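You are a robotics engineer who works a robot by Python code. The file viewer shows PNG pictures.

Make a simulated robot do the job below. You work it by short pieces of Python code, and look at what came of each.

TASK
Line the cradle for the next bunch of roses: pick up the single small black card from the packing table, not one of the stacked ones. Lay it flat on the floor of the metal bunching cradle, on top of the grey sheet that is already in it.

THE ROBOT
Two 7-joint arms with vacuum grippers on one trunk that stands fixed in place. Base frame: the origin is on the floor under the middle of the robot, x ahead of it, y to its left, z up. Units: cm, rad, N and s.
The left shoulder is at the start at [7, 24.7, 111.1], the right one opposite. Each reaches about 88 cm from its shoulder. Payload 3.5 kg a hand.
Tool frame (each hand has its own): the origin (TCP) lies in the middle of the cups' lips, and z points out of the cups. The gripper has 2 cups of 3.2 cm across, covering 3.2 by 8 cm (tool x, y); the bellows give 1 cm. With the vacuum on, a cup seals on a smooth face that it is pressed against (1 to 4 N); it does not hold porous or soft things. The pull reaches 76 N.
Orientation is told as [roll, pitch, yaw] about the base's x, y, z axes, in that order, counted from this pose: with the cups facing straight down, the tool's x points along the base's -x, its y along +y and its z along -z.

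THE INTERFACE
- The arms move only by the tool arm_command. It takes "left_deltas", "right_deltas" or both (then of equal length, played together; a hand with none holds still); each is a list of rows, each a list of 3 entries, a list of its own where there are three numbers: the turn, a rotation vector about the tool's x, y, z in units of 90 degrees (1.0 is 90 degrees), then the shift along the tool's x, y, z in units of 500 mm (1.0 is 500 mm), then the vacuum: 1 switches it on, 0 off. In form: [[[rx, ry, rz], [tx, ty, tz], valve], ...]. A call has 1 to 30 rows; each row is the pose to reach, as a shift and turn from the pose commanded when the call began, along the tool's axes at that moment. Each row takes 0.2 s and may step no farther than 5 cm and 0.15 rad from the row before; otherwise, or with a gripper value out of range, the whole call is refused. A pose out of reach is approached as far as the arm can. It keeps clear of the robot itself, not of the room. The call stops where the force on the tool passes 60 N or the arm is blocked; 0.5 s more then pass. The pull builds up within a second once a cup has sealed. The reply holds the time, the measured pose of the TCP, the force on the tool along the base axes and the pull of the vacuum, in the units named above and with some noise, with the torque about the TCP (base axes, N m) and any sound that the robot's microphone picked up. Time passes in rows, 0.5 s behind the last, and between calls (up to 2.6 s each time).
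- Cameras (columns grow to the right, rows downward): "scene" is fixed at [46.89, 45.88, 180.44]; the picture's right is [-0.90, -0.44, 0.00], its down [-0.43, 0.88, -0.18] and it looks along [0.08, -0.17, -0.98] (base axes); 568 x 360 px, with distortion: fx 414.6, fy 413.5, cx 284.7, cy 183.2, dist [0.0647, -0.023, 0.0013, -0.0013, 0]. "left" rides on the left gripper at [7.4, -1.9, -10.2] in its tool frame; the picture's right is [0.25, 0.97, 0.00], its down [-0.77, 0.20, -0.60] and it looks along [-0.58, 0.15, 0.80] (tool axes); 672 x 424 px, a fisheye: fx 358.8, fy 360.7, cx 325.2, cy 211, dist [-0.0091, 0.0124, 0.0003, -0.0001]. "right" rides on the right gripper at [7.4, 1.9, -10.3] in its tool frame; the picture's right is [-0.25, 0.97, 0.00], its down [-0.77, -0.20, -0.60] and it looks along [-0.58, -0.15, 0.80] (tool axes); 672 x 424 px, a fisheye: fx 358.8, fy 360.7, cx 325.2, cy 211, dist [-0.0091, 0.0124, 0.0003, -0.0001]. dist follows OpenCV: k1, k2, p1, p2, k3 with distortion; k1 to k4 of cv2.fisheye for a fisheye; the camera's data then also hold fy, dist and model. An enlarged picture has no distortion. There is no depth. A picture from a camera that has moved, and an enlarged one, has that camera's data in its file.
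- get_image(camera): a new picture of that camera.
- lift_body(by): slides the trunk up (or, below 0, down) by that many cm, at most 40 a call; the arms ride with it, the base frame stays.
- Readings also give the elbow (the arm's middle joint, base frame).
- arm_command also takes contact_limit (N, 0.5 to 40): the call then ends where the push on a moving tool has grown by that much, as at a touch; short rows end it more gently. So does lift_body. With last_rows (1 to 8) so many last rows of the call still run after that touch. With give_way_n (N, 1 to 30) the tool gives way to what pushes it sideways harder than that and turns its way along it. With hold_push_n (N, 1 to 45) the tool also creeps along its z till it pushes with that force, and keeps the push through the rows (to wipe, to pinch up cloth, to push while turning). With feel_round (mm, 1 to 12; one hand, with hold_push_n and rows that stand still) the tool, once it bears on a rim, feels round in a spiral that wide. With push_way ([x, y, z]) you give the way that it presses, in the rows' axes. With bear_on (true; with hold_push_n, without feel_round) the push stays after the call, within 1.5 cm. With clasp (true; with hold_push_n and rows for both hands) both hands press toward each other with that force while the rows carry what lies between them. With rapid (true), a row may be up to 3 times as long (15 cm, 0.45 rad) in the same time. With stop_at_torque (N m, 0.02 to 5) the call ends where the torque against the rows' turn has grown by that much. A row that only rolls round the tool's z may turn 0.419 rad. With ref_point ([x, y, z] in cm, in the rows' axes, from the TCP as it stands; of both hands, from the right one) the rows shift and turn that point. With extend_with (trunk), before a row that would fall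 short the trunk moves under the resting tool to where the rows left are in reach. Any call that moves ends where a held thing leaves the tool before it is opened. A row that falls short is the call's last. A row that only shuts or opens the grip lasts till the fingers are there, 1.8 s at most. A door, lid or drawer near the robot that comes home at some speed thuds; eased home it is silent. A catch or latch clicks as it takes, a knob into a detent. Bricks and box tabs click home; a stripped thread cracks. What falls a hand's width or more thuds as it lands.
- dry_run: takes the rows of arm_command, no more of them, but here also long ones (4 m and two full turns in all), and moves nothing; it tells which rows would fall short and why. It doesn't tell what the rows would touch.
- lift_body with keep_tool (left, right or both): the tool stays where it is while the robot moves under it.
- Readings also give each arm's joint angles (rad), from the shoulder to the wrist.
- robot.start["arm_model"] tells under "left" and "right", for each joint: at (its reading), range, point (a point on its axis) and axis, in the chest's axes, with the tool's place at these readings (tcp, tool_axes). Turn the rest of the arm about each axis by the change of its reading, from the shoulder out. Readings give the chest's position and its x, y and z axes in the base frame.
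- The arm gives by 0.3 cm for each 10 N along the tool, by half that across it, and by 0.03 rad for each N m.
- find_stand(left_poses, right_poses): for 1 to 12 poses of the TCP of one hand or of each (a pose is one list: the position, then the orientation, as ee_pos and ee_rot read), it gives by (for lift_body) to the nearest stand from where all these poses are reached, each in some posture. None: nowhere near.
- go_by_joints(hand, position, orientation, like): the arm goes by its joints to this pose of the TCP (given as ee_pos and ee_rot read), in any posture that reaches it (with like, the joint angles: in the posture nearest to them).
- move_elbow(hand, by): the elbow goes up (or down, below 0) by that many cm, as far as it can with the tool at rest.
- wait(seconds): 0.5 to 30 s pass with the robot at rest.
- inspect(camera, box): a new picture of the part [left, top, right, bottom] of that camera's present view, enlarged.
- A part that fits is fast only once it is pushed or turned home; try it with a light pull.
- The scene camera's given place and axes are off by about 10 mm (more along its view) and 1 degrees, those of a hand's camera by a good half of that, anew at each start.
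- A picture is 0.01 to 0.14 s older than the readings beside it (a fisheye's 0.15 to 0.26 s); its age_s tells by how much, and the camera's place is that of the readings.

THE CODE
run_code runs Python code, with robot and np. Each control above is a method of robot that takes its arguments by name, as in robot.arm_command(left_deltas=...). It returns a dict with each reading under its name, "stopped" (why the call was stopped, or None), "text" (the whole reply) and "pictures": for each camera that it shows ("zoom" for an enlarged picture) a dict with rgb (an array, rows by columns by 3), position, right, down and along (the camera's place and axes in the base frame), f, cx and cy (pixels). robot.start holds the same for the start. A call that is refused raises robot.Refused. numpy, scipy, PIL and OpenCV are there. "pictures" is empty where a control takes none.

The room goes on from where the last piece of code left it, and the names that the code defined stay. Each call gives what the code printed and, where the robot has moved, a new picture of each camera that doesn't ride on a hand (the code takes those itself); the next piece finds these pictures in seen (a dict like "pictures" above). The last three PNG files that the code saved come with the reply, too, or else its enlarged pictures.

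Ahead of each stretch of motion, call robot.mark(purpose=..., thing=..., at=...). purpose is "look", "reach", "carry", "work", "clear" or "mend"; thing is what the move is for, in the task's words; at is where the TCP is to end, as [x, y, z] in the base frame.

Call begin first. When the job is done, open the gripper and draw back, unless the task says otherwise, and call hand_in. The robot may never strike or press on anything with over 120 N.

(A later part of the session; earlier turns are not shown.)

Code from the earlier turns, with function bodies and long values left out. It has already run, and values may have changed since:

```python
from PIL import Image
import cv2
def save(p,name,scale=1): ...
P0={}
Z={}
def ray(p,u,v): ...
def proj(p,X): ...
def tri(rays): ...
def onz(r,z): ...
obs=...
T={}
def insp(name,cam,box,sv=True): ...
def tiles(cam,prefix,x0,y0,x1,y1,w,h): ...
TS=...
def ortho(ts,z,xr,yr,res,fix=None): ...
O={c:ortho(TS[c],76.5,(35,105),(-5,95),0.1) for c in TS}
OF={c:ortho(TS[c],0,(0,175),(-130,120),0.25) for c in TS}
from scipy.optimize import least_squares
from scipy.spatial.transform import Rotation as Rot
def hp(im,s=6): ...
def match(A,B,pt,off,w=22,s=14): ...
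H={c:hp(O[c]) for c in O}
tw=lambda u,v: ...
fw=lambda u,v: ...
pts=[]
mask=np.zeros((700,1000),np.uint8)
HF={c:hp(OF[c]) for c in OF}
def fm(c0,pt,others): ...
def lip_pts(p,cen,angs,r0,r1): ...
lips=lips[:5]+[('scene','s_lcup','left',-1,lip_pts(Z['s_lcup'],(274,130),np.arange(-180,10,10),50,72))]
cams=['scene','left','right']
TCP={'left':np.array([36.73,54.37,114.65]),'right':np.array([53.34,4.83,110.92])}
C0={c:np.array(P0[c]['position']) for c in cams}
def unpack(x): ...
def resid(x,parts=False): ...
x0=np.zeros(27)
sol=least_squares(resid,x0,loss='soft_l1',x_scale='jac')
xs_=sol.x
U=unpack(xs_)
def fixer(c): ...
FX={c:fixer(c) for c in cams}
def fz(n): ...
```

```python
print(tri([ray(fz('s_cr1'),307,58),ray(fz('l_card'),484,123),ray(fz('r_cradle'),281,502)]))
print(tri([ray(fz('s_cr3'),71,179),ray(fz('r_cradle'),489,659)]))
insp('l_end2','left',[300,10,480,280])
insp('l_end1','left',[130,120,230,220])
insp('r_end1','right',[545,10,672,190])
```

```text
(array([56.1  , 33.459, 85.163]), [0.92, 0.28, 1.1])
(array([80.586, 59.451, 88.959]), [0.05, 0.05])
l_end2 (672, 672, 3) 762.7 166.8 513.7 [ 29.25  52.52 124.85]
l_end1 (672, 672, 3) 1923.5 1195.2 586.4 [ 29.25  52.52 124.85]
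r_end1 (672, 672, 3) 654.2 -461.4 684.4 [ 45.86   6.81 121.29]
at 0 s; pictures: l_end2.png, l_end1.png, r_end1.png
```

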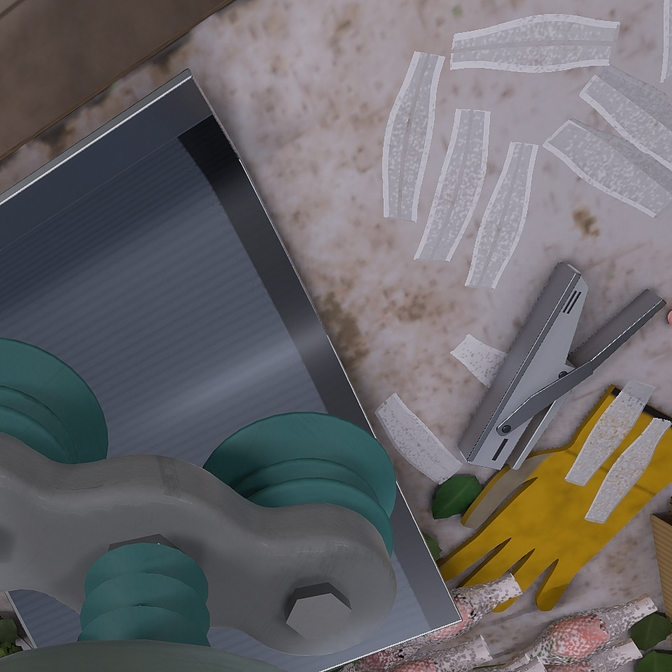

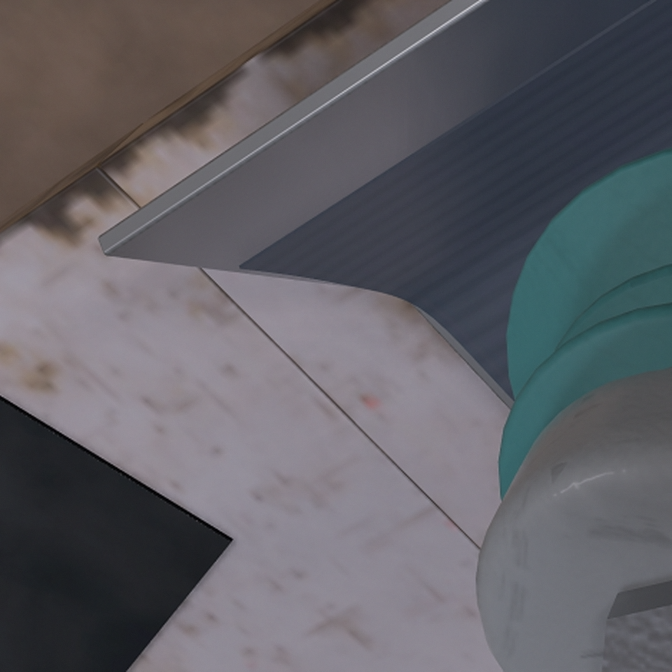

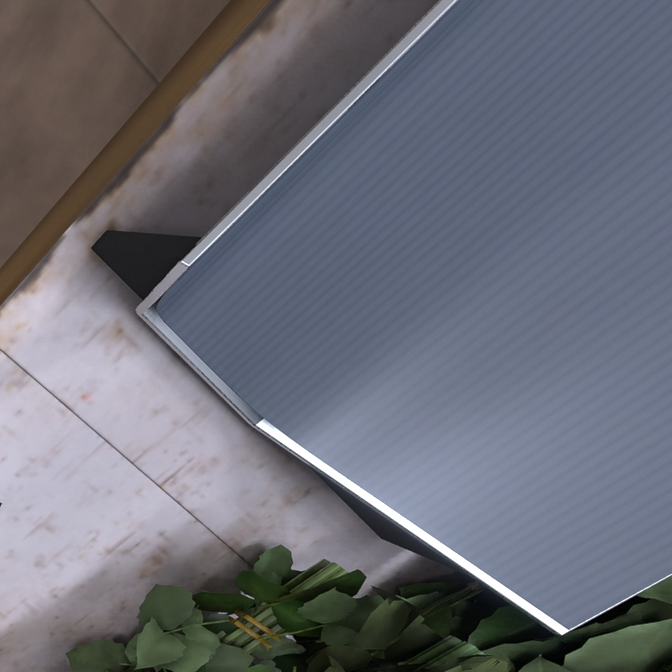

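```python
N1,e=tri([ray(fz('s_cr1'),306,58),ray(fz('l_end1'),104,254),ray(fz('r_end1'),188,265)]);print('N1',N1,e)
n1,e=tri([ray(fz('s_cr1'),216,110),ray(fz('l_end1'),403,297),ray(fz('r_end1'),142,314)]);print('n1',n1,e)
f1,e=tri([ray(fz('s_cr3'),425,87),ray(fz('r_end1'),256,426)]);print('f1',f1,e)
F1,e=tri([ray(fz('s_cr3'),71,179),ray(fz('r_end1'),564,635)]);print('F1',F1,e)
N2=onz(ray(fz('l_end2'),191,76),N1[2]);print('N2',N2)
F2=onz(ray(fz('l_end2'),460,622),F1[2]);print('F2',F2)
for a,b in((N2,N1),(F2,F1),(N1,F1),(N2,F2)): print(np.linalg.norm((b-a)[:2]),np.degrees(np.arctan2(*(b-a)[[1,0]])))
th=np.arctan2(*((N1-N2)+(F1-F2))[[1,0]]); ax=np.array([np.cos(th),np.sin(th),0]); cr=np.array([-ax[1],ax[0],0])
def loc(X): return np.array([(X-N1)@ax,(X-N1)@cr,X[2]])
for n,X in dict(N1=N1,n1=n1,f1=f1,F1=F1,N2=N2,F2=F2).items(): print(n,loc(X))
def onplane(r,a):
    o,d=r; return o+d*(a-(o-N1)@ax)/(d@ax)
print('sheet edge, end 1')
for uv in [(239,266),(300,276),(350,285),(385,292),(405,299),(425,313),(460,346),(490,377),(512,400)]: print('l',loc(onplane(ray(fz('l_end1'),*uv),-0.4)))
for uv in [(160,303),(157,311),(165,323),(200,358),(240,398),(263,420),(330,465),(450,547)]: print('r',loc(onplane(ray(fz('r_end1'),*uv),-0.4)))
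insp('r_floor','right',[570,40,630,115])
insp('s_floor1','scene',[180,180,280,243])
insp('s_floor2','scene',[170,290,300,360])
```

```text
N1 [55.228 34.04  86.516] [0.05, 0.05, 0.03]
n1 [59.288 38.093 79.171] [0.12, 0.1, 0.07]
f1 [67.733 46.522 79.266] [0.07, 0.07]
F1 [80.608 59.47  88.862] [0.03, 0.03]
N2 [34.495 54.827 86.516]
F2 [59.998 80.121 88.862]
29.35870366279745 -45.07296513872736
29.17526792983096 -45.056477262722275
35.92790669614884 45.05635443845973
35.919565289994694 44.76378141838271
N1 [ 0.     0.    86.516]
n1 [-0.001  5.736 79.171]
f1 [-0.004 17.669 79.266]
F1 [-0.076 35.928 88.862]
N2 [-29.359   0.004  86.516]
F2 [-29.251  35.924  88.862]
sheet edge, end 1
l [-0.4    2.182 83.943]
l [-0.4    3.373 82.481]
l [-0.4    4.432 81.22 ]
l [-0.4    5.227 80.308]
l [-0.4    5.742 79.862]
l [-0.4    6.373 79.628]
l [-0.4    7.633 79.481]
l [-0.4    8.782 79.441]
l [-0.4    9.646 79.42 ]
r [-0.4    5.125 80.341]
r [-0.4    6.14  79.342]
r [-0.4    7.426 78.966]
r [-0.4   11.021 78.976]
r [-0.4   15.394 78.989]
r [-0.4   17.873 79.101]
r [-0.4   21.848 81.38 ]
r [-0.4   28.962 85.184]
r_floor (672, 672, 3) 1541.1 -1293.2 1136.2 [ 45.86   6.81 121.29]
s_floor1 (357, 568, 3) 2349.1 592.2 18.4 [ 46.89  45.88 180.44]
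s_floor2 (357, 568, 3) 1830.0 500.6 -441.6 [ 46.89  45.88 180.44]
at 0 s; pictures: r_floor.png, s_floor1.png, s_floor2.png
```

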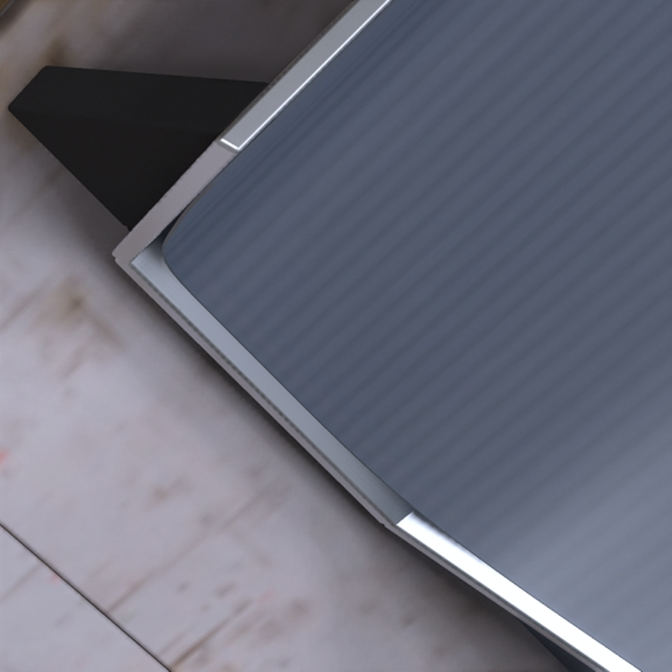

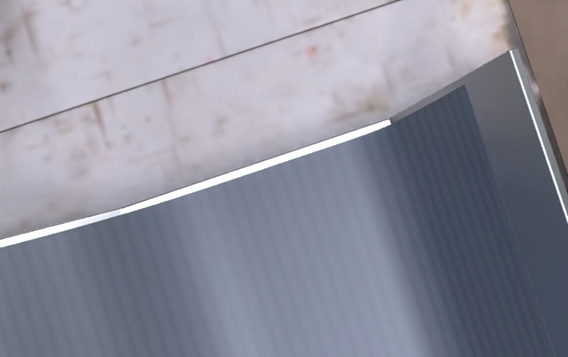

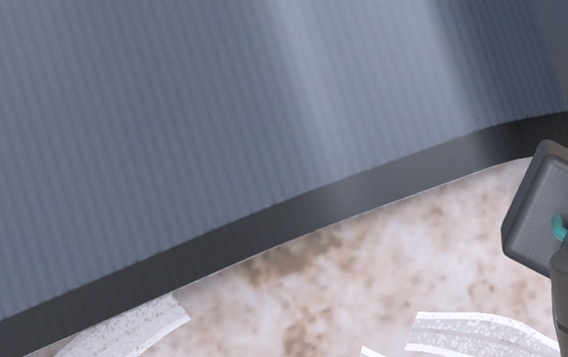

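```python
CC=np.mean([T[k] for k in 'ABCD'],0)
lv=(T['C']-T['B'])+(T['D']-T['A']); sv=(T['B']-T['A'])+(T['C']-T['D'])
ca=0.5*(np.arctan2(lv[1],lv[0])+np.arctan2(sv[1],sv[0])-np.pi/2); cl=np.array([np.cos(ca),np.sin(ca),0])
print(CC,np.degrees(ca),np.degrees(th))
R0=np.diag([-1.,1,-1])
def Rof(rpy): return Rot.from_euler('xyz',rpy).as_matrix()@R0
def rows(p0,R_0,poses,valve):
    out=[]
    for i,(p,R) in enumerate(poses):
        rv=Rot.from_matrix(R_0.T@R).as_rotvec()/(np.pi/2); t=R_0.T@(np.array(p)-p0)/50
        out.append([[float(a) for a in rv],[float(a) for a in t],valve[i] if hasattr(valve,'__len__') else valve])
    return out
pL=TCP['left'].copy(); RL=Rof([0,0,0])
for off in (0,1,2,3):
  for yaw in (ca,0):
    g=CC-off*cl
    print(off,round(yaw,2),g, '|',robot.find_stand(left_poses=[[*(g+[0,0,-0.8]),0,0,yaw],[*(g+[0,0,14]),0,0,yaw]])['text'])
    print('   ',robot.dry_run(left_deltas=rows(pL,RL,[(g+[0,0,10],Rof([0,0,yaw])),(g+[0,0,-0.8],Rof([0,0,yaw]))],0))['text'])
```

```text
[74.773 22.267 78.118] -29.508137134286436 -45.06474703585575
0 -0.52 [74.773 22.267 78.118] | by: None
    every row is in reach
0 0 [74.773 22.267 78.118] | by: None
    every row is in reach
1 -0.52 [73.902 22.76  78.118] | by: None
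    every row is in reach
1 0 [73.902 22.76  78.118] | by: None
    every row is in reach
2 -0.52 [73.032 23.253 78.118] | by: None
    every row is in reach
2 0 [73.032 23.253 78.118] | by: None
    every row is in reach
3 -0.52 [72.162 23.745 78.118] | by: None
    every row is in reach
3 0 [72.162 23.745 78.118] | by: None
    every row is in reach
at 0 s; pictures: scene
```

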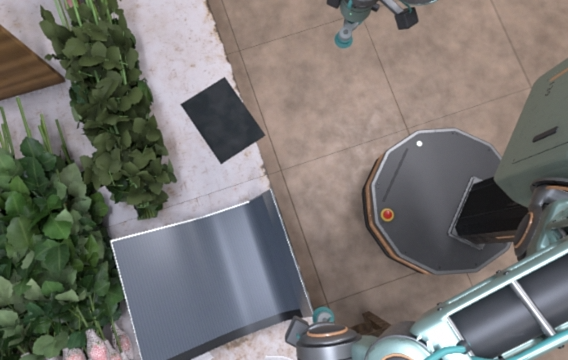

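```python
print(robot.find_stand(left_poses=[[36.75,54.38,114.56,0,0,0]])['text'])
tgt=N1-14.2*ax+12.1*cr; tgt[2]=80
print(tgt,robot.find_stand(left_poses=[[*map(float,tgt),0,0,-0.78]])['text'])
for off in (0,2,3,4,5,6,8,10):
    g=CC-off*cl
    print(off,[robot.find_stand(left_poses=[[*map(float,g),0,0,y]])['text'] for y in (-0.52,0,1.05)])
for dx in (0,1,2,3,5):
    g=CC+[dx,0,0]
    r=robot.dry_run(left_deltas=rows(pL,RL,[(g+[0,0,10],Rof([0,0,0])),(g+[0,0,-0.8],Rof([0,0,0]))],0))
    print(dx,r['text'])
print(r.keys())
AM=robot.start['arm_model']['left']
pp=np.array(AM['point']);print(np.linalg.norm(pp[3]-pp[1]),np.linalg.norm(pp[5]-pp[3]))
def fk(q,AM=AM):
    R=np.eye(3);t=np.zeros(3);out=[]
    for i in range(7):
        p=np.array(AM['point'][i]);a=np.array(AM['axis'][i]);out.append(R@p+t)
        Ri=Rot.from_rotvec(a/np.linalg.norm(a)*(q[i]-AM['at'][i])).as_matrix()
        t=t+R@(p-Ri@p);R=R@Ri
    return R@np.array(AM['tcp'])+t,R@np.array(AM['tool_axes']).T,np.array(out)
for e in (0.035,0.1,0.2,0.3,0.4,0.5,0.6,0.7,0.8,0.9,1.0):
    q=np.array(AM['at']);q[3]=e;o=fk(q)[2];print(e,np.linalg.norm(o[5]-o[1]))
```

```text
by: 0.0
[53.764 52.639 80.   ] by: 0.0
0 ['by: None', 'by: None', 'by: None']
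2 ['by: None', 'by: None', 'by: None']
3 ['by: -10.0', 'by: -10.0', 'by: -10.0']
4 ['by: -10.0', 'by: -10.0', 'by: -10.0']
5 ['by: -10.0', 'by: -10.0', 'by: -10.0']
6 ['by: -10.0', 'by: -10.0', 'by: -10.0']
8 ['by: -10.0', 'by: -10.0', 'by: -10.0']
10 ['by: -10.0', 'by: -10.0', 'by: -10.0']
0 every row is in reach
1 left hand would fall short: row 2 (row 2: the arm is stretched; short by 3.7 cm and 0.0 rad; the last pose is in reach with the trunk moved by -5.0 cm; with extend_with the robot looks for a place from which the rows are in reach)
2 left hand would fall short: row 1, 2 (row 1: the arm is stretched; short by 0.6 cm and 0.0 rad; no clear posture reaches the last pose from here; it does with the tool turned by [0.0, -0.524, 0.0] rad about the base axes; with extend_with the robot looks for a place from which the rows are in reach)
3 left hand would fall short: row 1, 2 (row 1: the arm is stretched; short by 1.9 cm and 0.0 rad; no clear posture reaches the last pose from here; it does with the tool turned by [0.0, -0.524, 0.0] rad about the base axes; with extend_with the robot looks for a place from which the rows are in reach)
5 left hand would fall short: row 1, 2 (row 1: the arm is stretched; short by 4.5 cm and 0.0 rad; no clear posture reaches the last pose from here; with extend_with the robot looks for a place from which the rows are in reach)
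dict_keys(['stopped', 'text', 'left hand would fall short', 'pictures'])
35.86162712426752 33.01860687551793
0.035 68.62095262984327
0.1 68.74754998378017
0.2 68.80106972928193
0.3 68.6832968309227
0.4 68.3945291395533
0.5 67.93549705848089
0.6 67.30736195900869
0.7 66.51171367733173
0.8 65.55056712205594
0.9 64.42635803550914
1.0 63.14193796928132
at 0 s; pictures: scene
```

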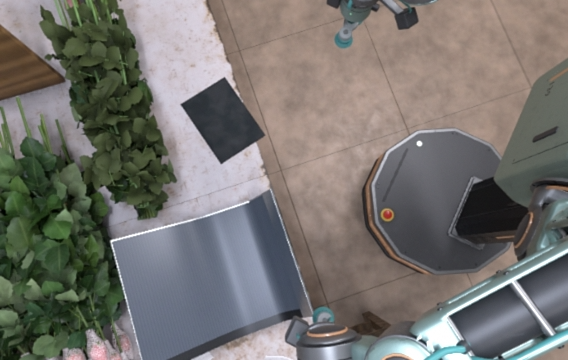

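```python
def bez(ctrl,t):
    c=[np.array(a,float) for a in ctrl]
    while len(c)>1: c=[(1-t)*c[i]+t*c[i+1] for i in range(len(c)-1)]
    return c[0]
def path(ctrl,y0,y1,n,ya=0.0,yb=0.9):
    ts=np.linspace(0,1,400);Pp=np.array([bez(ctrl,t) for t in ts]);s=np.r_[0,np.cumsum(np.linalg.norm(np.diff(Pp,axis=0),axis=1))];s/=s[-1]
    out=[]
    for i in range(1,n+1):
        u=0.5-0.5*np.cos(np.pi*i/n); w=np.clip((u-ya)/(yb-ya),0,1)
        out.append((bez(ctrl,np.interp(u,s,ts)),Rof([0,0,y0+(y1-y0)*w])))
    return out
G=CC-2.4*cl; YG=ca+np.pi/2; HOV=G+[0,0,3.5]
robot.mark(purpose='reach',thing='single small black card',at=[float(a) for a in G])
r=robot.lift_body(by=-11); print(r['text'])
p0=np.array(r['left_ee_pos']); R_0=Rof(r['left_ee_rot'])
ps=path([p0,p0+[18,-16,-2],HOV+[-1,0.5,18],HOV],0,YG,20)
print(np.array([loc(p) for p,_ in ps]),max(np.linalg.norm(a[0]-b[0]) for a,b in zip(ps,ps[1:])))
rw=rows(p0,R_0,ps,0)
d=robot.dry_run(left_deltas=rw)['text'];print(d)
if d.startswith('every row'):
    r=robot.arm_command(left_deltas=rw);print(r['text'])
    for c in('left','right'): save(robot.get_image(camera=c)['pictures'][c],c+'1.png',1.5)
```

```text
time: 1.9
left_ee_pos: [36.68, 54.44, 103.81]
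left_ee_rot: [0.001, 0.001, 0.001]
left_wrist_force: [-0.5, -0.3, 0.0]
left_torque: [0.02, 0.0, 0.0]
left_pull: 0.1
left_joint angles: [2.88, 0.068, -0.967, 1.794, -0.408, -1.108, -0.588]
left_elbow: [17.91, 29.47, 133.91]
right_ee_pos: [53.23, 4.85, 99.98]
right_ee_rot: [-0.001, -0.001, 0.002]
right_wrist_force: [-0.4, 0.0, 0.1]
right_torque: [0.01, -0.01, -0.02]
right_pull: 0.0
right_joint angles: [2.421, -0.236, 0.935, 1.148, 1.159, -1.086, -0.236]
right_elbow: [30.82, -14.0, 124.3]
trunk travel left (down, up): [-49.7, 34.3]
chest position: [0.01, 0.03, 100.07]
chest axes: [[1.0, 0.0, 0.0002], [0.0, 1.0, -0.0001], [-0.0002, 0.0001, 1.0]]
[[-27.191   1.299 103.781]
 [-26.147   1.362 103.693]
 [-24.437   1.467 103.548]
 [-22.102   1.612 103.344]
 [-19.202   1.796 103.075]
 [-15.81    2.017 102.727]
 [-12.013   2.271 102.28 ]
 [ -7.911   2.554 101.698]
 [ -3.619   2.859 100.937]
 [  0.735   3.178  99.937]
 [  5.006   3.504  98.627]
 [  9.02    3.823  96.936]
 [ 12.572   4.12   94.816]
 [ 15.446   4.376  92.304]
 [ 17.495   4.574  89.584]
 [ 18.75    4.712  86.958]
 [ 19.407   4.797  84.707]
 [ 19.698   4.846  83.013]
 [ 19.803   4.87   81.97 ]
 [ 19.826   4.877  81.618]] 4.47949275513196
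every row is in reach
time: 6.2
left_ee_pos: [72.7, 23.08, 81.57]
left_ee_rot: [0.002, -0.001, 1.051]
left_wrist_force: [-0.1, 0.7, -0.3]
left_torque: [-0.03, 0.01, -0.01]
left_pull: 0.1
left_joint angles: [1.981, -0.016, 0.063, 0.833, 0.129, -1.145, 0.97]
left_elbow: [41.22, 24.02, 111.37]
right_ee_pos: [53.33, 4.93, 99.76]
right_ee_rot: [-0.001, -0.001, 0.0]
right_wrist_force: [0.5, 0.2, 0.0]
right_torque: [-0.06, -0.02, 0.0]
right_pull: 0.0
right_joint angles: [2.421, -0.234, 0.935, 1.148, 1.159, -1.084, -0.236]
right_elbow: [30.84, -13.96, 124.32]
left joints allow a turn about the tool's z of: [5.061, -2.793]
trunk travel left (down, up): [-49.7, 34.3]
chest position: [0.05, 0.03, 100.07]
chest axes: [[1.0, 0.0, -0.0003], [0.0, 1.0, -0.0001], [0.0003, 0.0001, 1.0]]
at 6 s; pictures: scene, left1.png, right1.png
```

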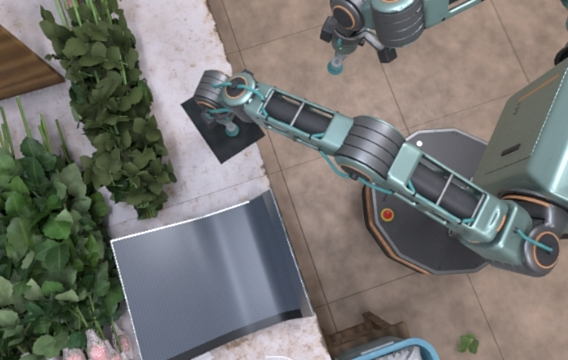

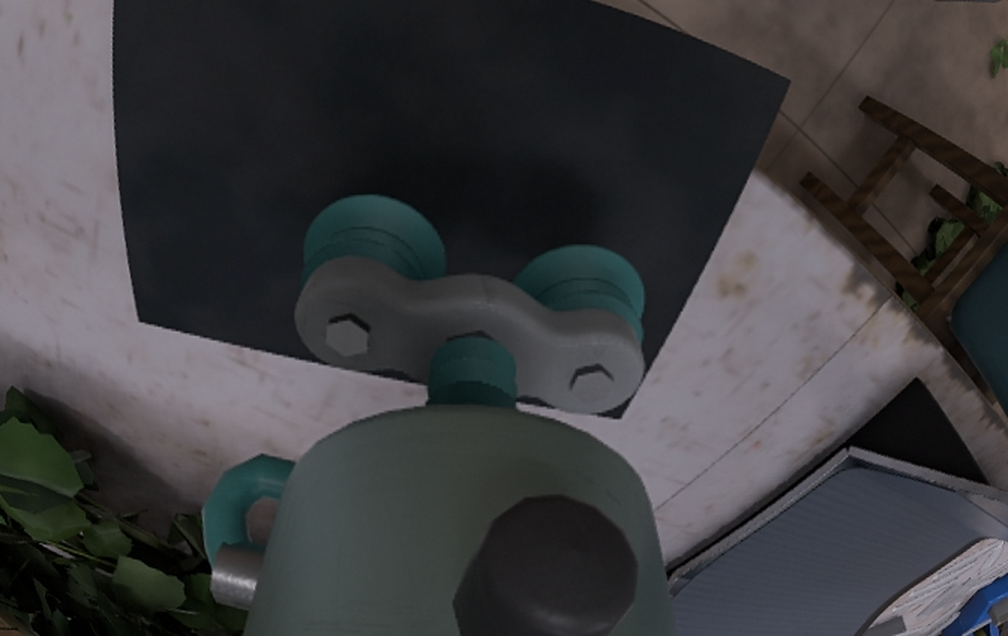

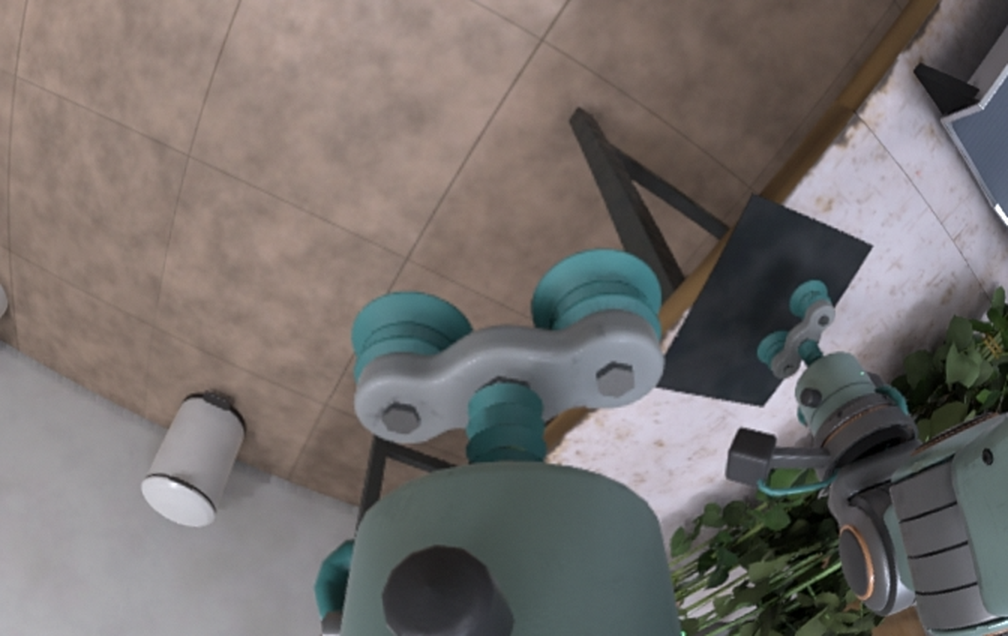

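```python
def axes(p): return np.array([p['right'],p['down'],p['along']]).T
def fixer2(c):
    A0=axes(P0[c]); dt=A0.T@U[c][0]; dR=A0.T@U[c][1]@A0
    def f(p):
        A=axes(p); q=dict(p); q['position']=np.array(p['position'])+A@dt; B=A@dR
        q['right'],q['down'],q['along']=B.T
        return q
    return f
FX={c:fixer2(c) for c in cams}
pl=FX['left'](robot.get_image(camera='left')['pictures']['left'])
for k,uv in dict(A=(790.5,81),B=(620,419),C=(138,321)).items():
    print(k,onz(ray(pl,(uv[0]+.5)/1.5-.5,(uv[1]+.5)/1.5-.5),78.12),T[k])
print(HOV,YG)
```

```text
A [63.325 21.272 78.12 ] [63.269 21.057 78.013]
B [69.949 32.97  78.12 ] [69.81  32.796 78.102]
C [86.495 23.626 78.12 ] [86.359 23.439 78.157]
[72.684 23.45  81.618] 1.055782177671594
at 6 s; pictures: none, as the robot has not moved
```

```python
G2=G+[0.1,0.19,0]
p0=np.array(r['left_ee_pos']); R_0=Rof([0,0,r['left_ee_rot'][2]])
zs=[81.1,80.6,80.1,79.6,79.1,78.75,78.45,78.2,78.0,77.8,77.6,77.4,77.2,77.05]
ps=[(np.r_[p0[:2]+(G2-p0)[:2]*min(1,(i+1)/4),z],R_0) for i,z in enumerate(zs)]
robot.mark(purpose='reach',thing='single small black card',at=[float(a) for a in G2])
r=robot.arm_command(left_deltas=rows(p0,R_0,ps,[0,0,0]+[1]*11),contact_limit=4);print(r['text'])
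for c in('left','right'): save(robot.get_image(camera=c)['pictures'][c],c+'2.png',1.5)
```

```text
time: 8.8
left_ee_pos: [72.81, 23.96, 78.6]
left_ee_rot: [-0.012, -0.004, 1.059]
left_wrist_force: [-3.2, 1.2, 8.2]
left_torque: [-0.19, -0.34, -0.01]
left_pull: 7.7
left_joint angles: [1.934, 0.0, 0.068, 0.834, 0.129, -1.086, 0.969]
left_elbow: [41.62, 24.47, 109.84]
right_ee_pos: [53.21, 4.81, 99.91]
right_ee_rot: [-0.001, -0.001, 0.002]
right_wrist_force: [-0.3, -0.3, -0.9]
right_torque: [-0.02, 0.01, 0.0]
right_pull: 0.1
right_joint angles: [2.419, -0.234, 0.935, 1.15, 1.159, -1.084, -0.234]
right_elbow: [30.84, -13.96, 124.32]
left joints allow a turn about the tool's z of: [4.887, -2.793]
trunk travel left (down, up): [-49.7, 34.3]
chest position: [-0.09, 0.06, 100.08]
chest axes: [[1.0, 0.0003, 0.0012], [-0.0003, 1.0, 0.0], [-0.0012, 0.0, 1.0]]
stopped in row 10 (left hand): the force on the tool changed by as much as was asked; the commanded pose now lies on the row's line, as far along as the tool got
at 9 s; pictures: scene, left2.png, right2.png
```

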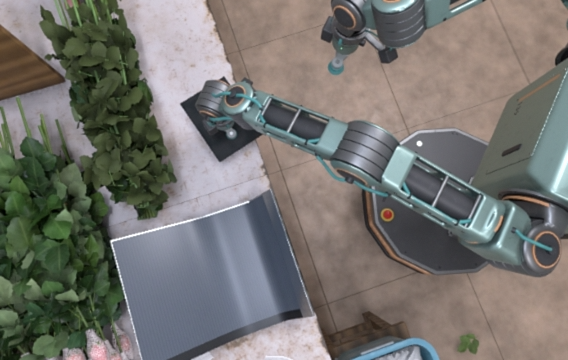

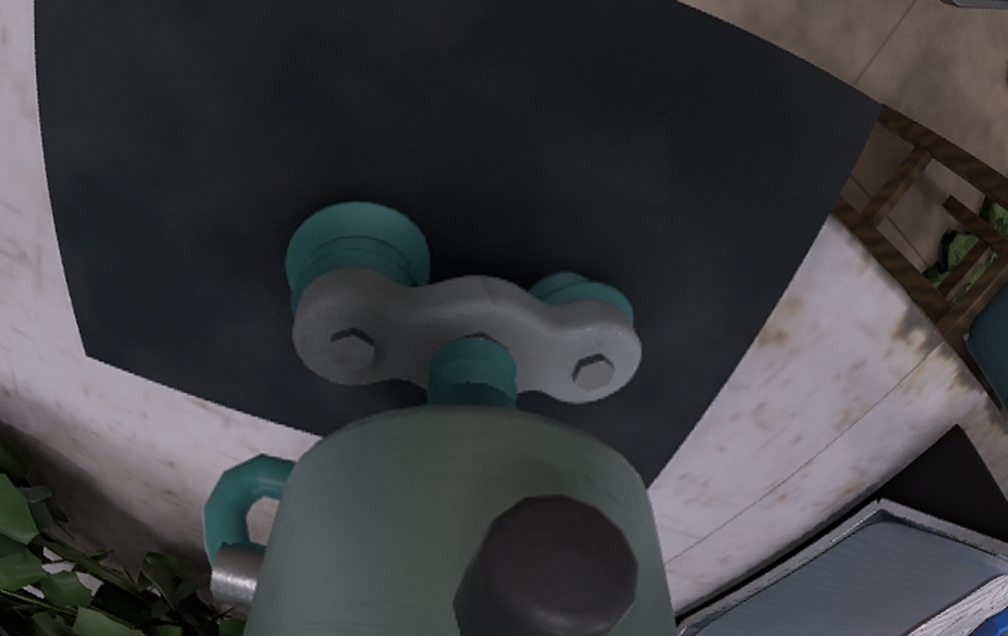

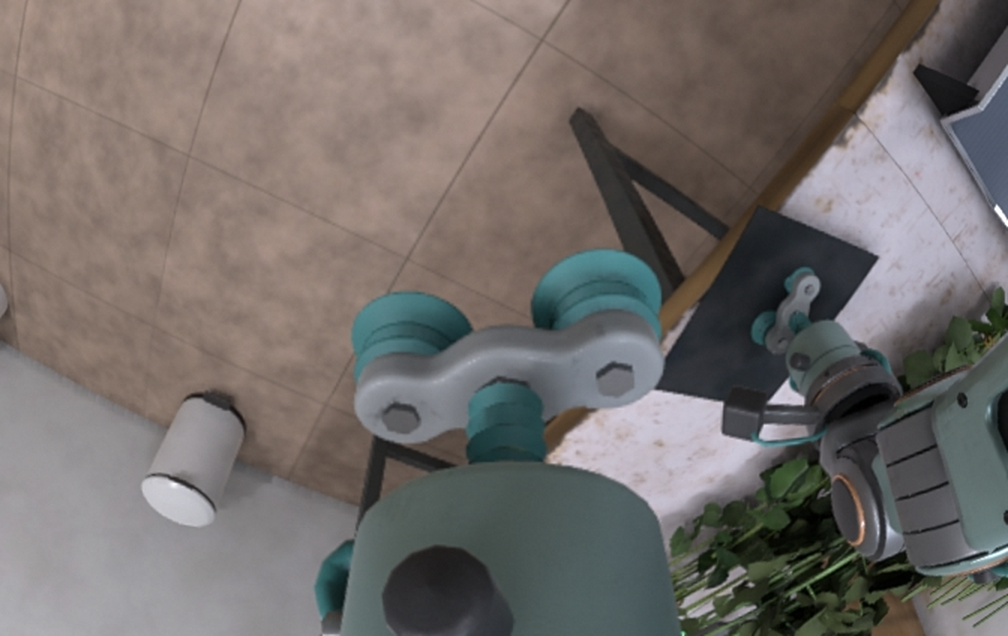

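```python
r=robot.wait(seconds=0.5);print(r['text'])
insp('r_grip','right',[430,125,600,290])
insp('l_grip','left',[170,90,450,310])
save(robot.get_image(camera='left')['pictures']['left'],'left3.png',1.5)
```

```text
time: 9.3
left_ee_pos: [72.82, 23.96, 78.57]
left_ee_rot: [-0.012, -0.004, 1.059]
left_wrist_force: [-3.5, 1.3, 6.7]
left_mean force: [-3.11, 1.55, 7.4]
left_torque: [-0.18, -0.31, -0.04]
left_pull: 7.3
left_joint angles: [1.934, 0.0, 0.068, 0.834, 0.129, -1.086, 0.969]
left_elbow: [41.62, 24.47, 109.84]
right_ee_pos: [53.23, 4.81, 99.92]
right_ee_rot: [-0.001, -0.001, 0.002]
right_wrist_force: [0.8, 1.0, -0.2]
right_mean force: [-0.07, 0.08, -0.05]
right_torque: [-0.02, -0.03, -0.01]
right_pull: 0.0
right_joint angles: [2.419, -0.234, 0.935, 1.15, 1.159, -1.084, -0.234]
right_elbow: [30.84, -13.96, 124.32]
trunk travel left (down, up): [-49.7, 34.3]
chest position: [-0.08, 0.06, 100.08]
chest axes: [[1.0, 0.0001, 0.0011], [-0.0001, 1.0, 0.0], [-0.0011, 0.0, 1.0]]
r_grip (672, 672, 3) 977.3 -294.0 348.7 [ 45.77   6.76 110.14]
l_grip (672, 672, 3) 780.6 376.4 364.1 [70.64 16.65 88.77]
at 9 s; pictures: scene, r_grip.png, l_grip.png, left3.png
```

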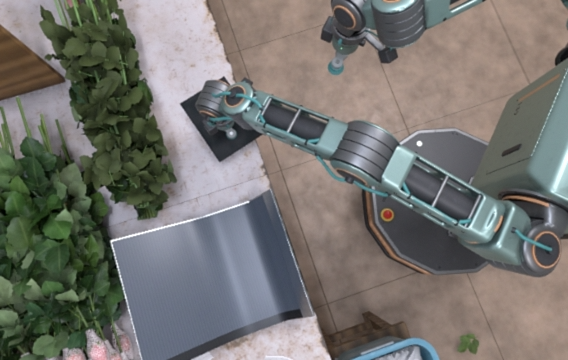

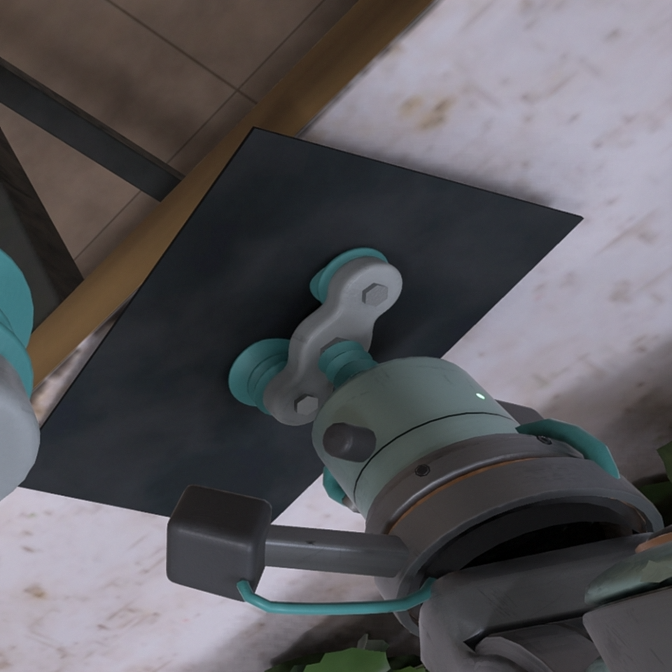

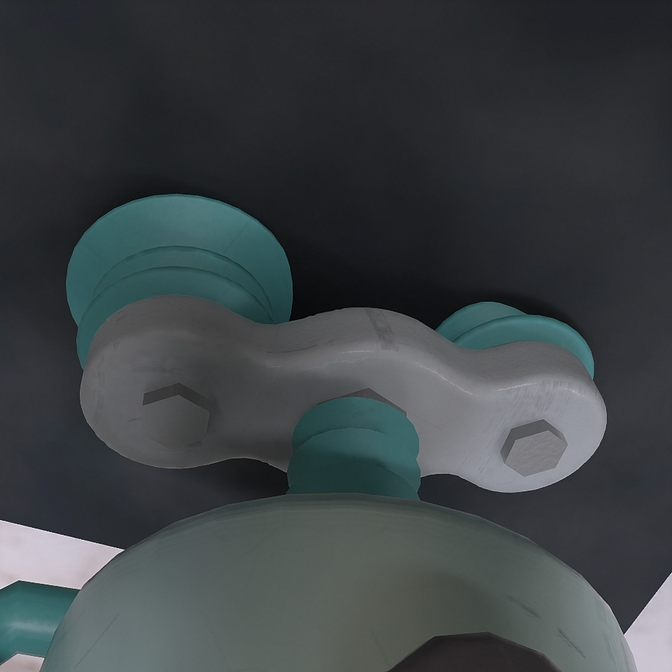

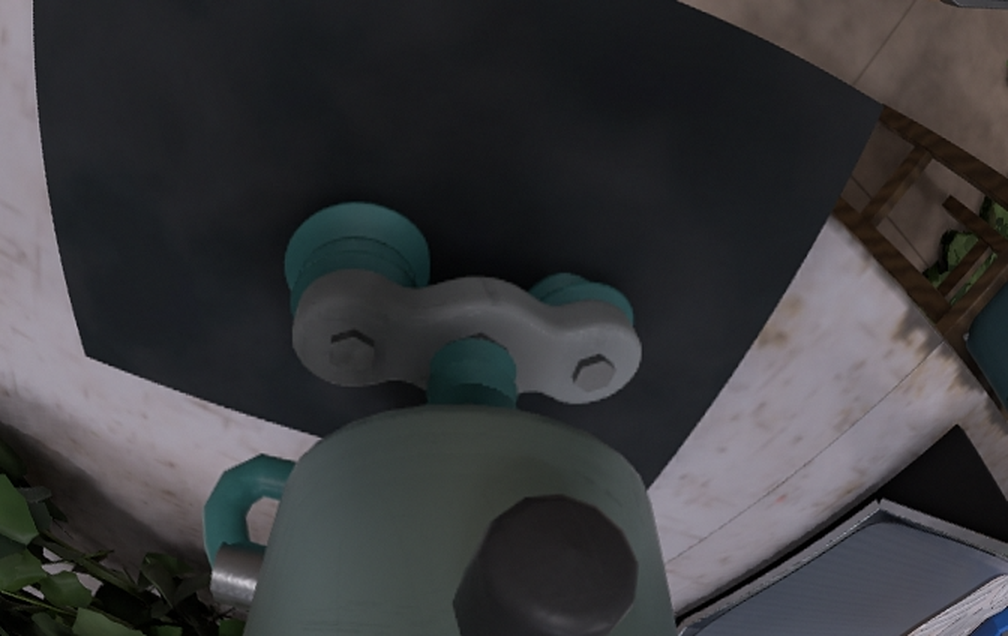

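```python
insp('s_grip','scene',[170,65,290,170])
insp('r_grip2','right',[490,165,570,245])
insp('l_grip2','left',[335,160,445,270])
pl=FX['left'](robot.get_image(camera='left')['pictures']['left'])
h=lambda u,v:((u+.5)/1.5-.5,(v+.5)/1.5-.5)
print('A',tri([ray(pl,*h(883,105)),ray(fz('r_grip'),253,127)]))
print('bolt far',tri([ray(fz('l_grip'),176,422),ray(fz('r_grip'),306,406)]))
print('bolt near',tri([ray(fz('l_grip'),536,453),ray(fz('r_grip'),375,295)]))
```

```text
s_grip (357, 568, 3) 1413.9 469.3 402.3 [ 46.89  45.88 180.44]
r_grip2 (672, 672, 3) 2071.8 -1026.6 377.5 [ 45.77   6.76 110.14]
l_grip2 (672, 672, 3) 2077.5 -56.8 311.3 [70.64 16.65 88.77]
A (array([63.408, 21.08 , 79.239]), [0.18, 0.18])
bolt far (array([74.543, 22.712, 81.84 ]), [0.18, 0.18])
bolt near (array([70.552, 25.13 , 80.859]), [0.2, 0.2])
at 9 s; pictures: s_grip.png, r_grip2.png, l_grip2.png
```

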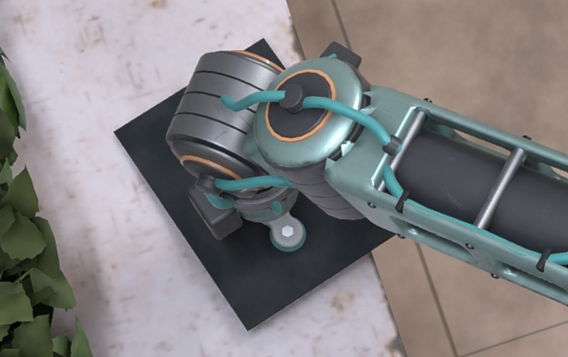

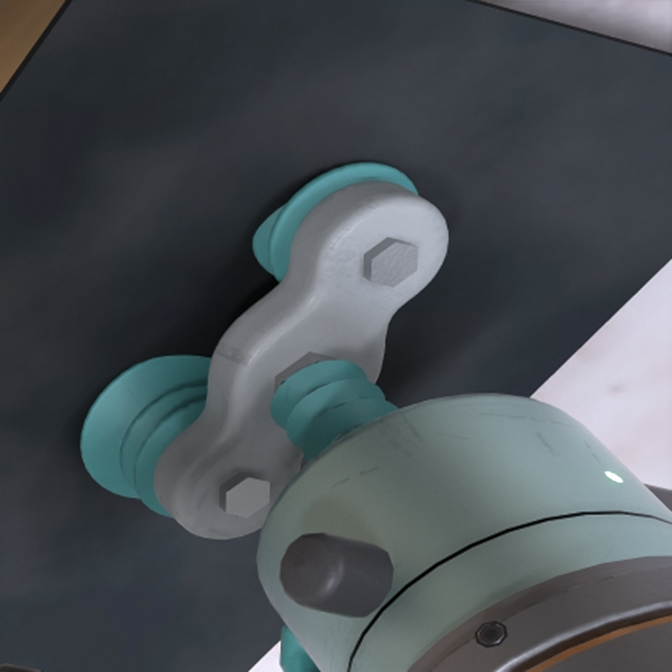

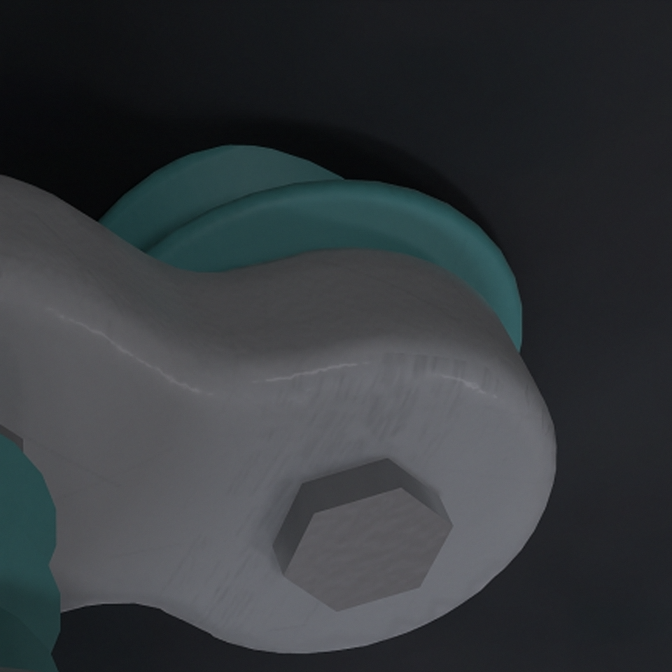

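```python
def show(r):
    print('\n'.join(l for l in r['text'].split('\n') if not l.startswith(('right_','chest','trunk','left joints'))))
robot.mark(purpose='mend',thing='single small black card',at=[float(a) for a in r['left_ee_pos']])
r=robot.arm_command(left_deltas=[[[0,0,0],[0,0,0],0]]*3);show(r)
insp('r_grip_b','right',[430,125,600,290])
save(robot.get_image(camera='left')['pictures']['left'],'left4.png',1.5)
```

```text
time: 10.2
left_ee_pos: [72.85, 23.64, 78.34]
left_ee_rot: [-0.003, 0.0, 1.06]
left_wrist_force: [0.6, 0.5, 3.7]
left_mean force: [-0.81, 0.77, 4.07]
left_torque: [0.04, -0.03, -0.05]
left_pull: 0.0
left_joint angles: [1.922, -0.003, 0.065, 0.819, 0.129, -1.1, 0.969]
left_elbow: [41.68, 24.4, 109.66]
r_grip_b (672, 672, 3) 977.3 -294.0 348.7 [ 45.92   6.75 110.17]
at 10 s; pictures: scene, r_grip_b.png, left4.png
```

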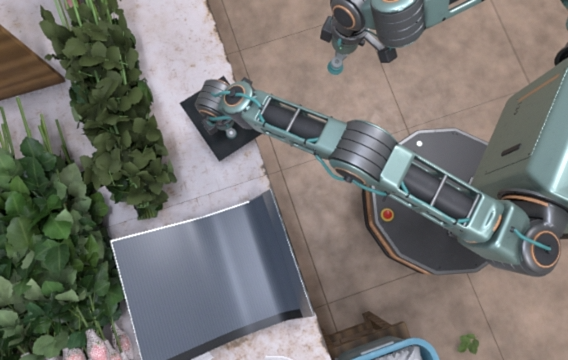

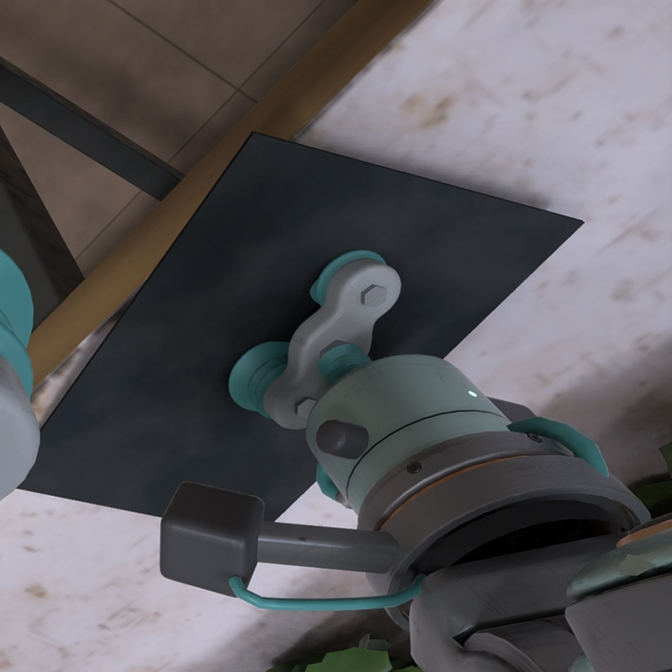

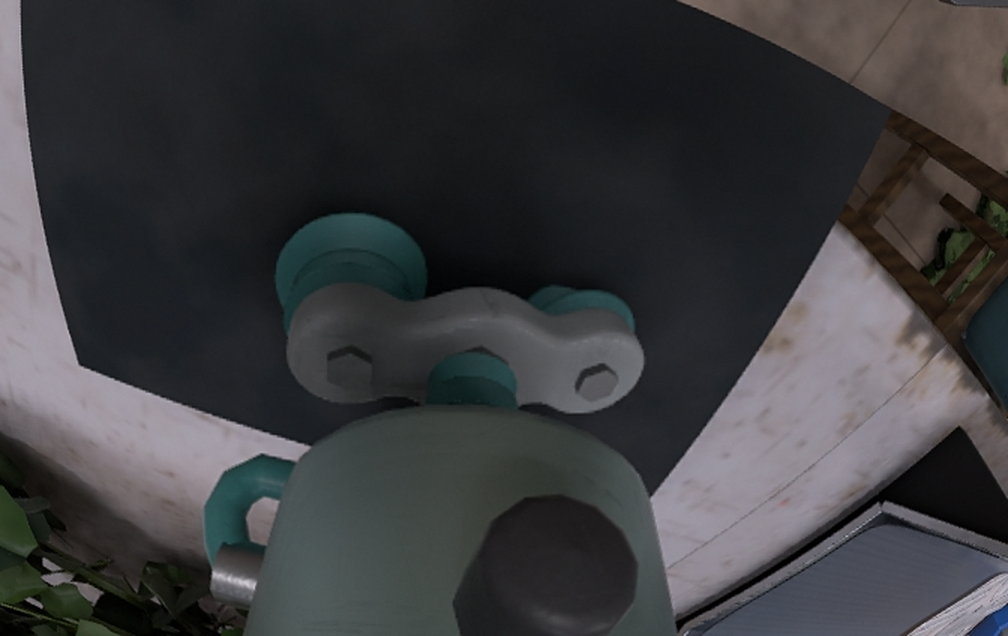

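```python
insp('l_grip_b','left',[170,90,450,310])
insp('r_grip2_b','right',[490,165,570,245])
insp('s_grip_b','scene',[170,65,290,170])
# bolt height from the start picture
for uv,s in(((139,402),-1),((533,480),1)):
    o,d=ray(fz('l_cups'),*uv); X,e=tri([(o,d),(TCP['left']+[0,2.4*s,0],np.array([0,0,1.]))]); print(X-TCP['left'],e)
```

```text
l_grip_b (672, 672, 3) 780.6 376.4 364.1 [70.85 16.31 88.45]
r_grip2_b (672, 672, 3) 2071.8 -1026.6 377.5 [ 45.92   6.75 110.17]
s_grip_b (357, 568, 3) 1413.9 469.3 402.3 [ 46.89  45.88 180.44]
[ 0.001 -2.395  2.756] [0.01, 0.01]
[0.004 2.393 2.751] [0.01, 0.01]
at 10 s; pictures: l_grip_b.png, r_grip2_b.png, s_grip_b.png
```

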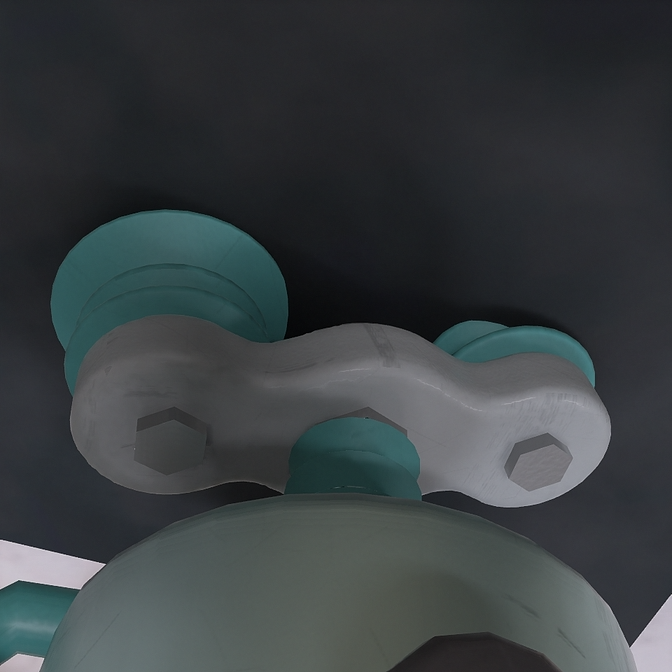

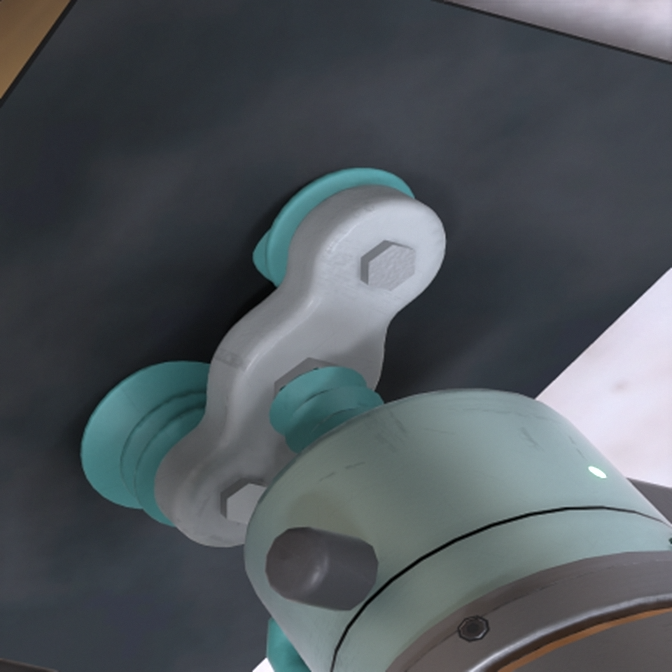

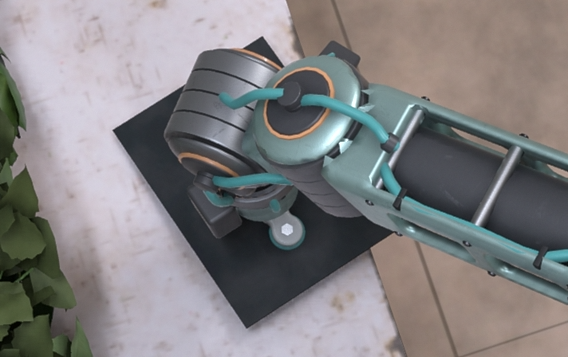

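```python
def barfit(n,b_far,b_near,cen,angs,r0,r1,tcp,yaw):
    p=fz(n); uv=lip_pts(Z[n],cen,angs,r0,r1); Rz=Rot.from_euler('z',yaw).as_matrix()
    def res(x):
        R=Rz@Rot.from_rotvec(x[3:]).as_matrix(); t=tcp+Rz@x[:3]
        out=list((proj(p,[t+R@[0,-2.4,2.75],t+R@[0,2.4,2.75]])-[b_far,b_near]).ravel())
        c=t+R@[0,-2.4,0.04]; nn=R[:,2]
        for u,v in uv:
            o,d=ray(p,u,v); q=o+d*((c-o)@nn)/(d@nn); out.append((np.linalg.norm(q-c)-1.635)*70)
        return out
    s=least_squares(res,np.zeros(6),loss='soft_l1'); x=s.x
    R=Rz@Rot.from_rotvec(x[3:]).as_matrix(); t=tcp+Rz@x[:3]
    print(n,x[:3],np.degrees(x[3:]),np.abs(s.fun).max())
    for y in(-4,-2.4,-0.8,0.8,2.4,4): print('  ',y,t+R@[0,y,0])
barfit('l_grip',(176,422),(536,453),(180,285),np.arange(-185,5,8),75,125,np.array([72.82,23.96,78.57]),1.059)
barfit('l_grip_b',(170,447),(539,467),(170,303),np.arange(-185,5,8),78,130,np.array([72.85,23.64,78.34]),1.06)
CL,CW=18.92,13.44
CM=dict(A=[-CL/2,-CW/2,0],B=[-CL/2,CW/2,0],C=[CL/2,CW/2,0],D=[CL/2,-CW/2,0])
def cardfit(ob,c0,yaw):
    def W(x,k): return x[:3]+Rot.from_euler('xyz',x[3:]).as_matrix()@CM[k]
    s=least_squares(lambda x:np.concatenate([(proj(p,W(x,k))[0]-uv) for p,k,uv in ob]),np.r_[c0,0,0,yaw])
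    print('card',s.x[:3],np.degrees(s.x[3:]),np.round(s.fun,1))
    return s.x,{k:W(s.x,k) for k in CM}
pl=FX['left'](robot.get_image(camera='left')['pictures']['left'])
print(cardfit([(fz('s_grip_b'),'B',(247,329)),(fz('s_grip_b'),'C',(112.5,129.5)),(fz('s_grip_b'),'D',(262,36)),(fz('r_grip_b'),'A',(252.5,132)),(fz('r_grip_b'),'B',(584.5,222)),(pl,'C',h(78,365)),(pl,'A',h(891,110))],CC,ca)[1])
```

```text
l_grip [ 0.074 -0.257  0.087] [-10.447  -0.004  -0.917] 2.37133027433023
   -4 [76.479 21.917 79.382]
   -2.4 [75.12  22.71  79.092]
   -0.8 [73.76  23.502 78.802]
   0.8 [72.401 24.295 78.512]
   2.4 [71.042 25.088 78.222]
   4 [69.683 25.881 77.932]
l_grip_b [ 0.146 -0.423  0.352] [-11.598  -0.01   -0.695] 1.2129528504685227
   -4 [76.684 21.603 79.497]
   -2.4 [75.327 22.386 79.175]
   -0.8 [73.969 23.169 78.853]
   0.8 [72.611 23.952 78.532]
   2.4 [71.253 24.735 78.21 ]
   4 [69.896 25.518 77.888]
card [75.152 22.045 78.816] [ -0.023   3.536 -29.469] [-0.4 -1.  -0.  -0.4  0.5 -0.9  3.1 -0.1  0.1 -0.1  1.2  0.4 -0.7 -2.9]
{'A': array([63.625, 20.84 , 79.403]), 'B': array([70.237, 32.541, 79.397]), 'C': array([86.678, 23.251, 78.23 ]), 'D': array([80.066, 11.55 , 78.236])}
at 10 s; pictures: none, as the robot has not moved
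```

```python
cmd=np.array([72.85,23.62,78.22]); YW=1.06; R_0=Rof([0,0,YW]); ny=R_0[:,1].copy()
end=cmd+[0,0,3.3]+1.0*ny
robot.mark(purpose='mend',thing='single small black card',at=[float(a) for a in end])
ps=path([cmd,cmd+[0,0,2.9],end],YW,YW,10)
r=robot.arm_command(left_deltas=rows(cmd,R_0,ps,0));show(r);cmd=end
insp('l_grip_c','left',[170,90,450,310])
insp('r_grip_c','right',[430,125,620,310])
insp('s_grip_c','scene',[170,65,290,170])
```

```text
time: 12.5
left_ee_pos: [71.93, 24.39, 81.47]
left_ee_rot: [-0.001, -0.001, 1.06]
left_wrist_force: [0.5, 0.1, 0.9]
left_torque: [0.0, 0.04, 0.04]
left_pull: 0.2
left_joint angles: [2.011, 0.005, 0.065, 0.899, 0.136, -1.108, 0.96]
left_elbow: [40.65, 24.91, 112.59]
l_grip_c (672, 672, 3) 780.6 376.4 364.1 [69.85 17.03 91.69]
r_grip_c (672, 672, 3) 825.1 -248.2 314.5 [ 45.94   6.76 110.16]
s_grip_c (357, 568, 3) 1413.9 469.3 402.3 [ 46.89  45.88 180.44]
at 13 s; pictures: scene, l_grip_c.png, r_grip_c.png, s_grip_c.png
```

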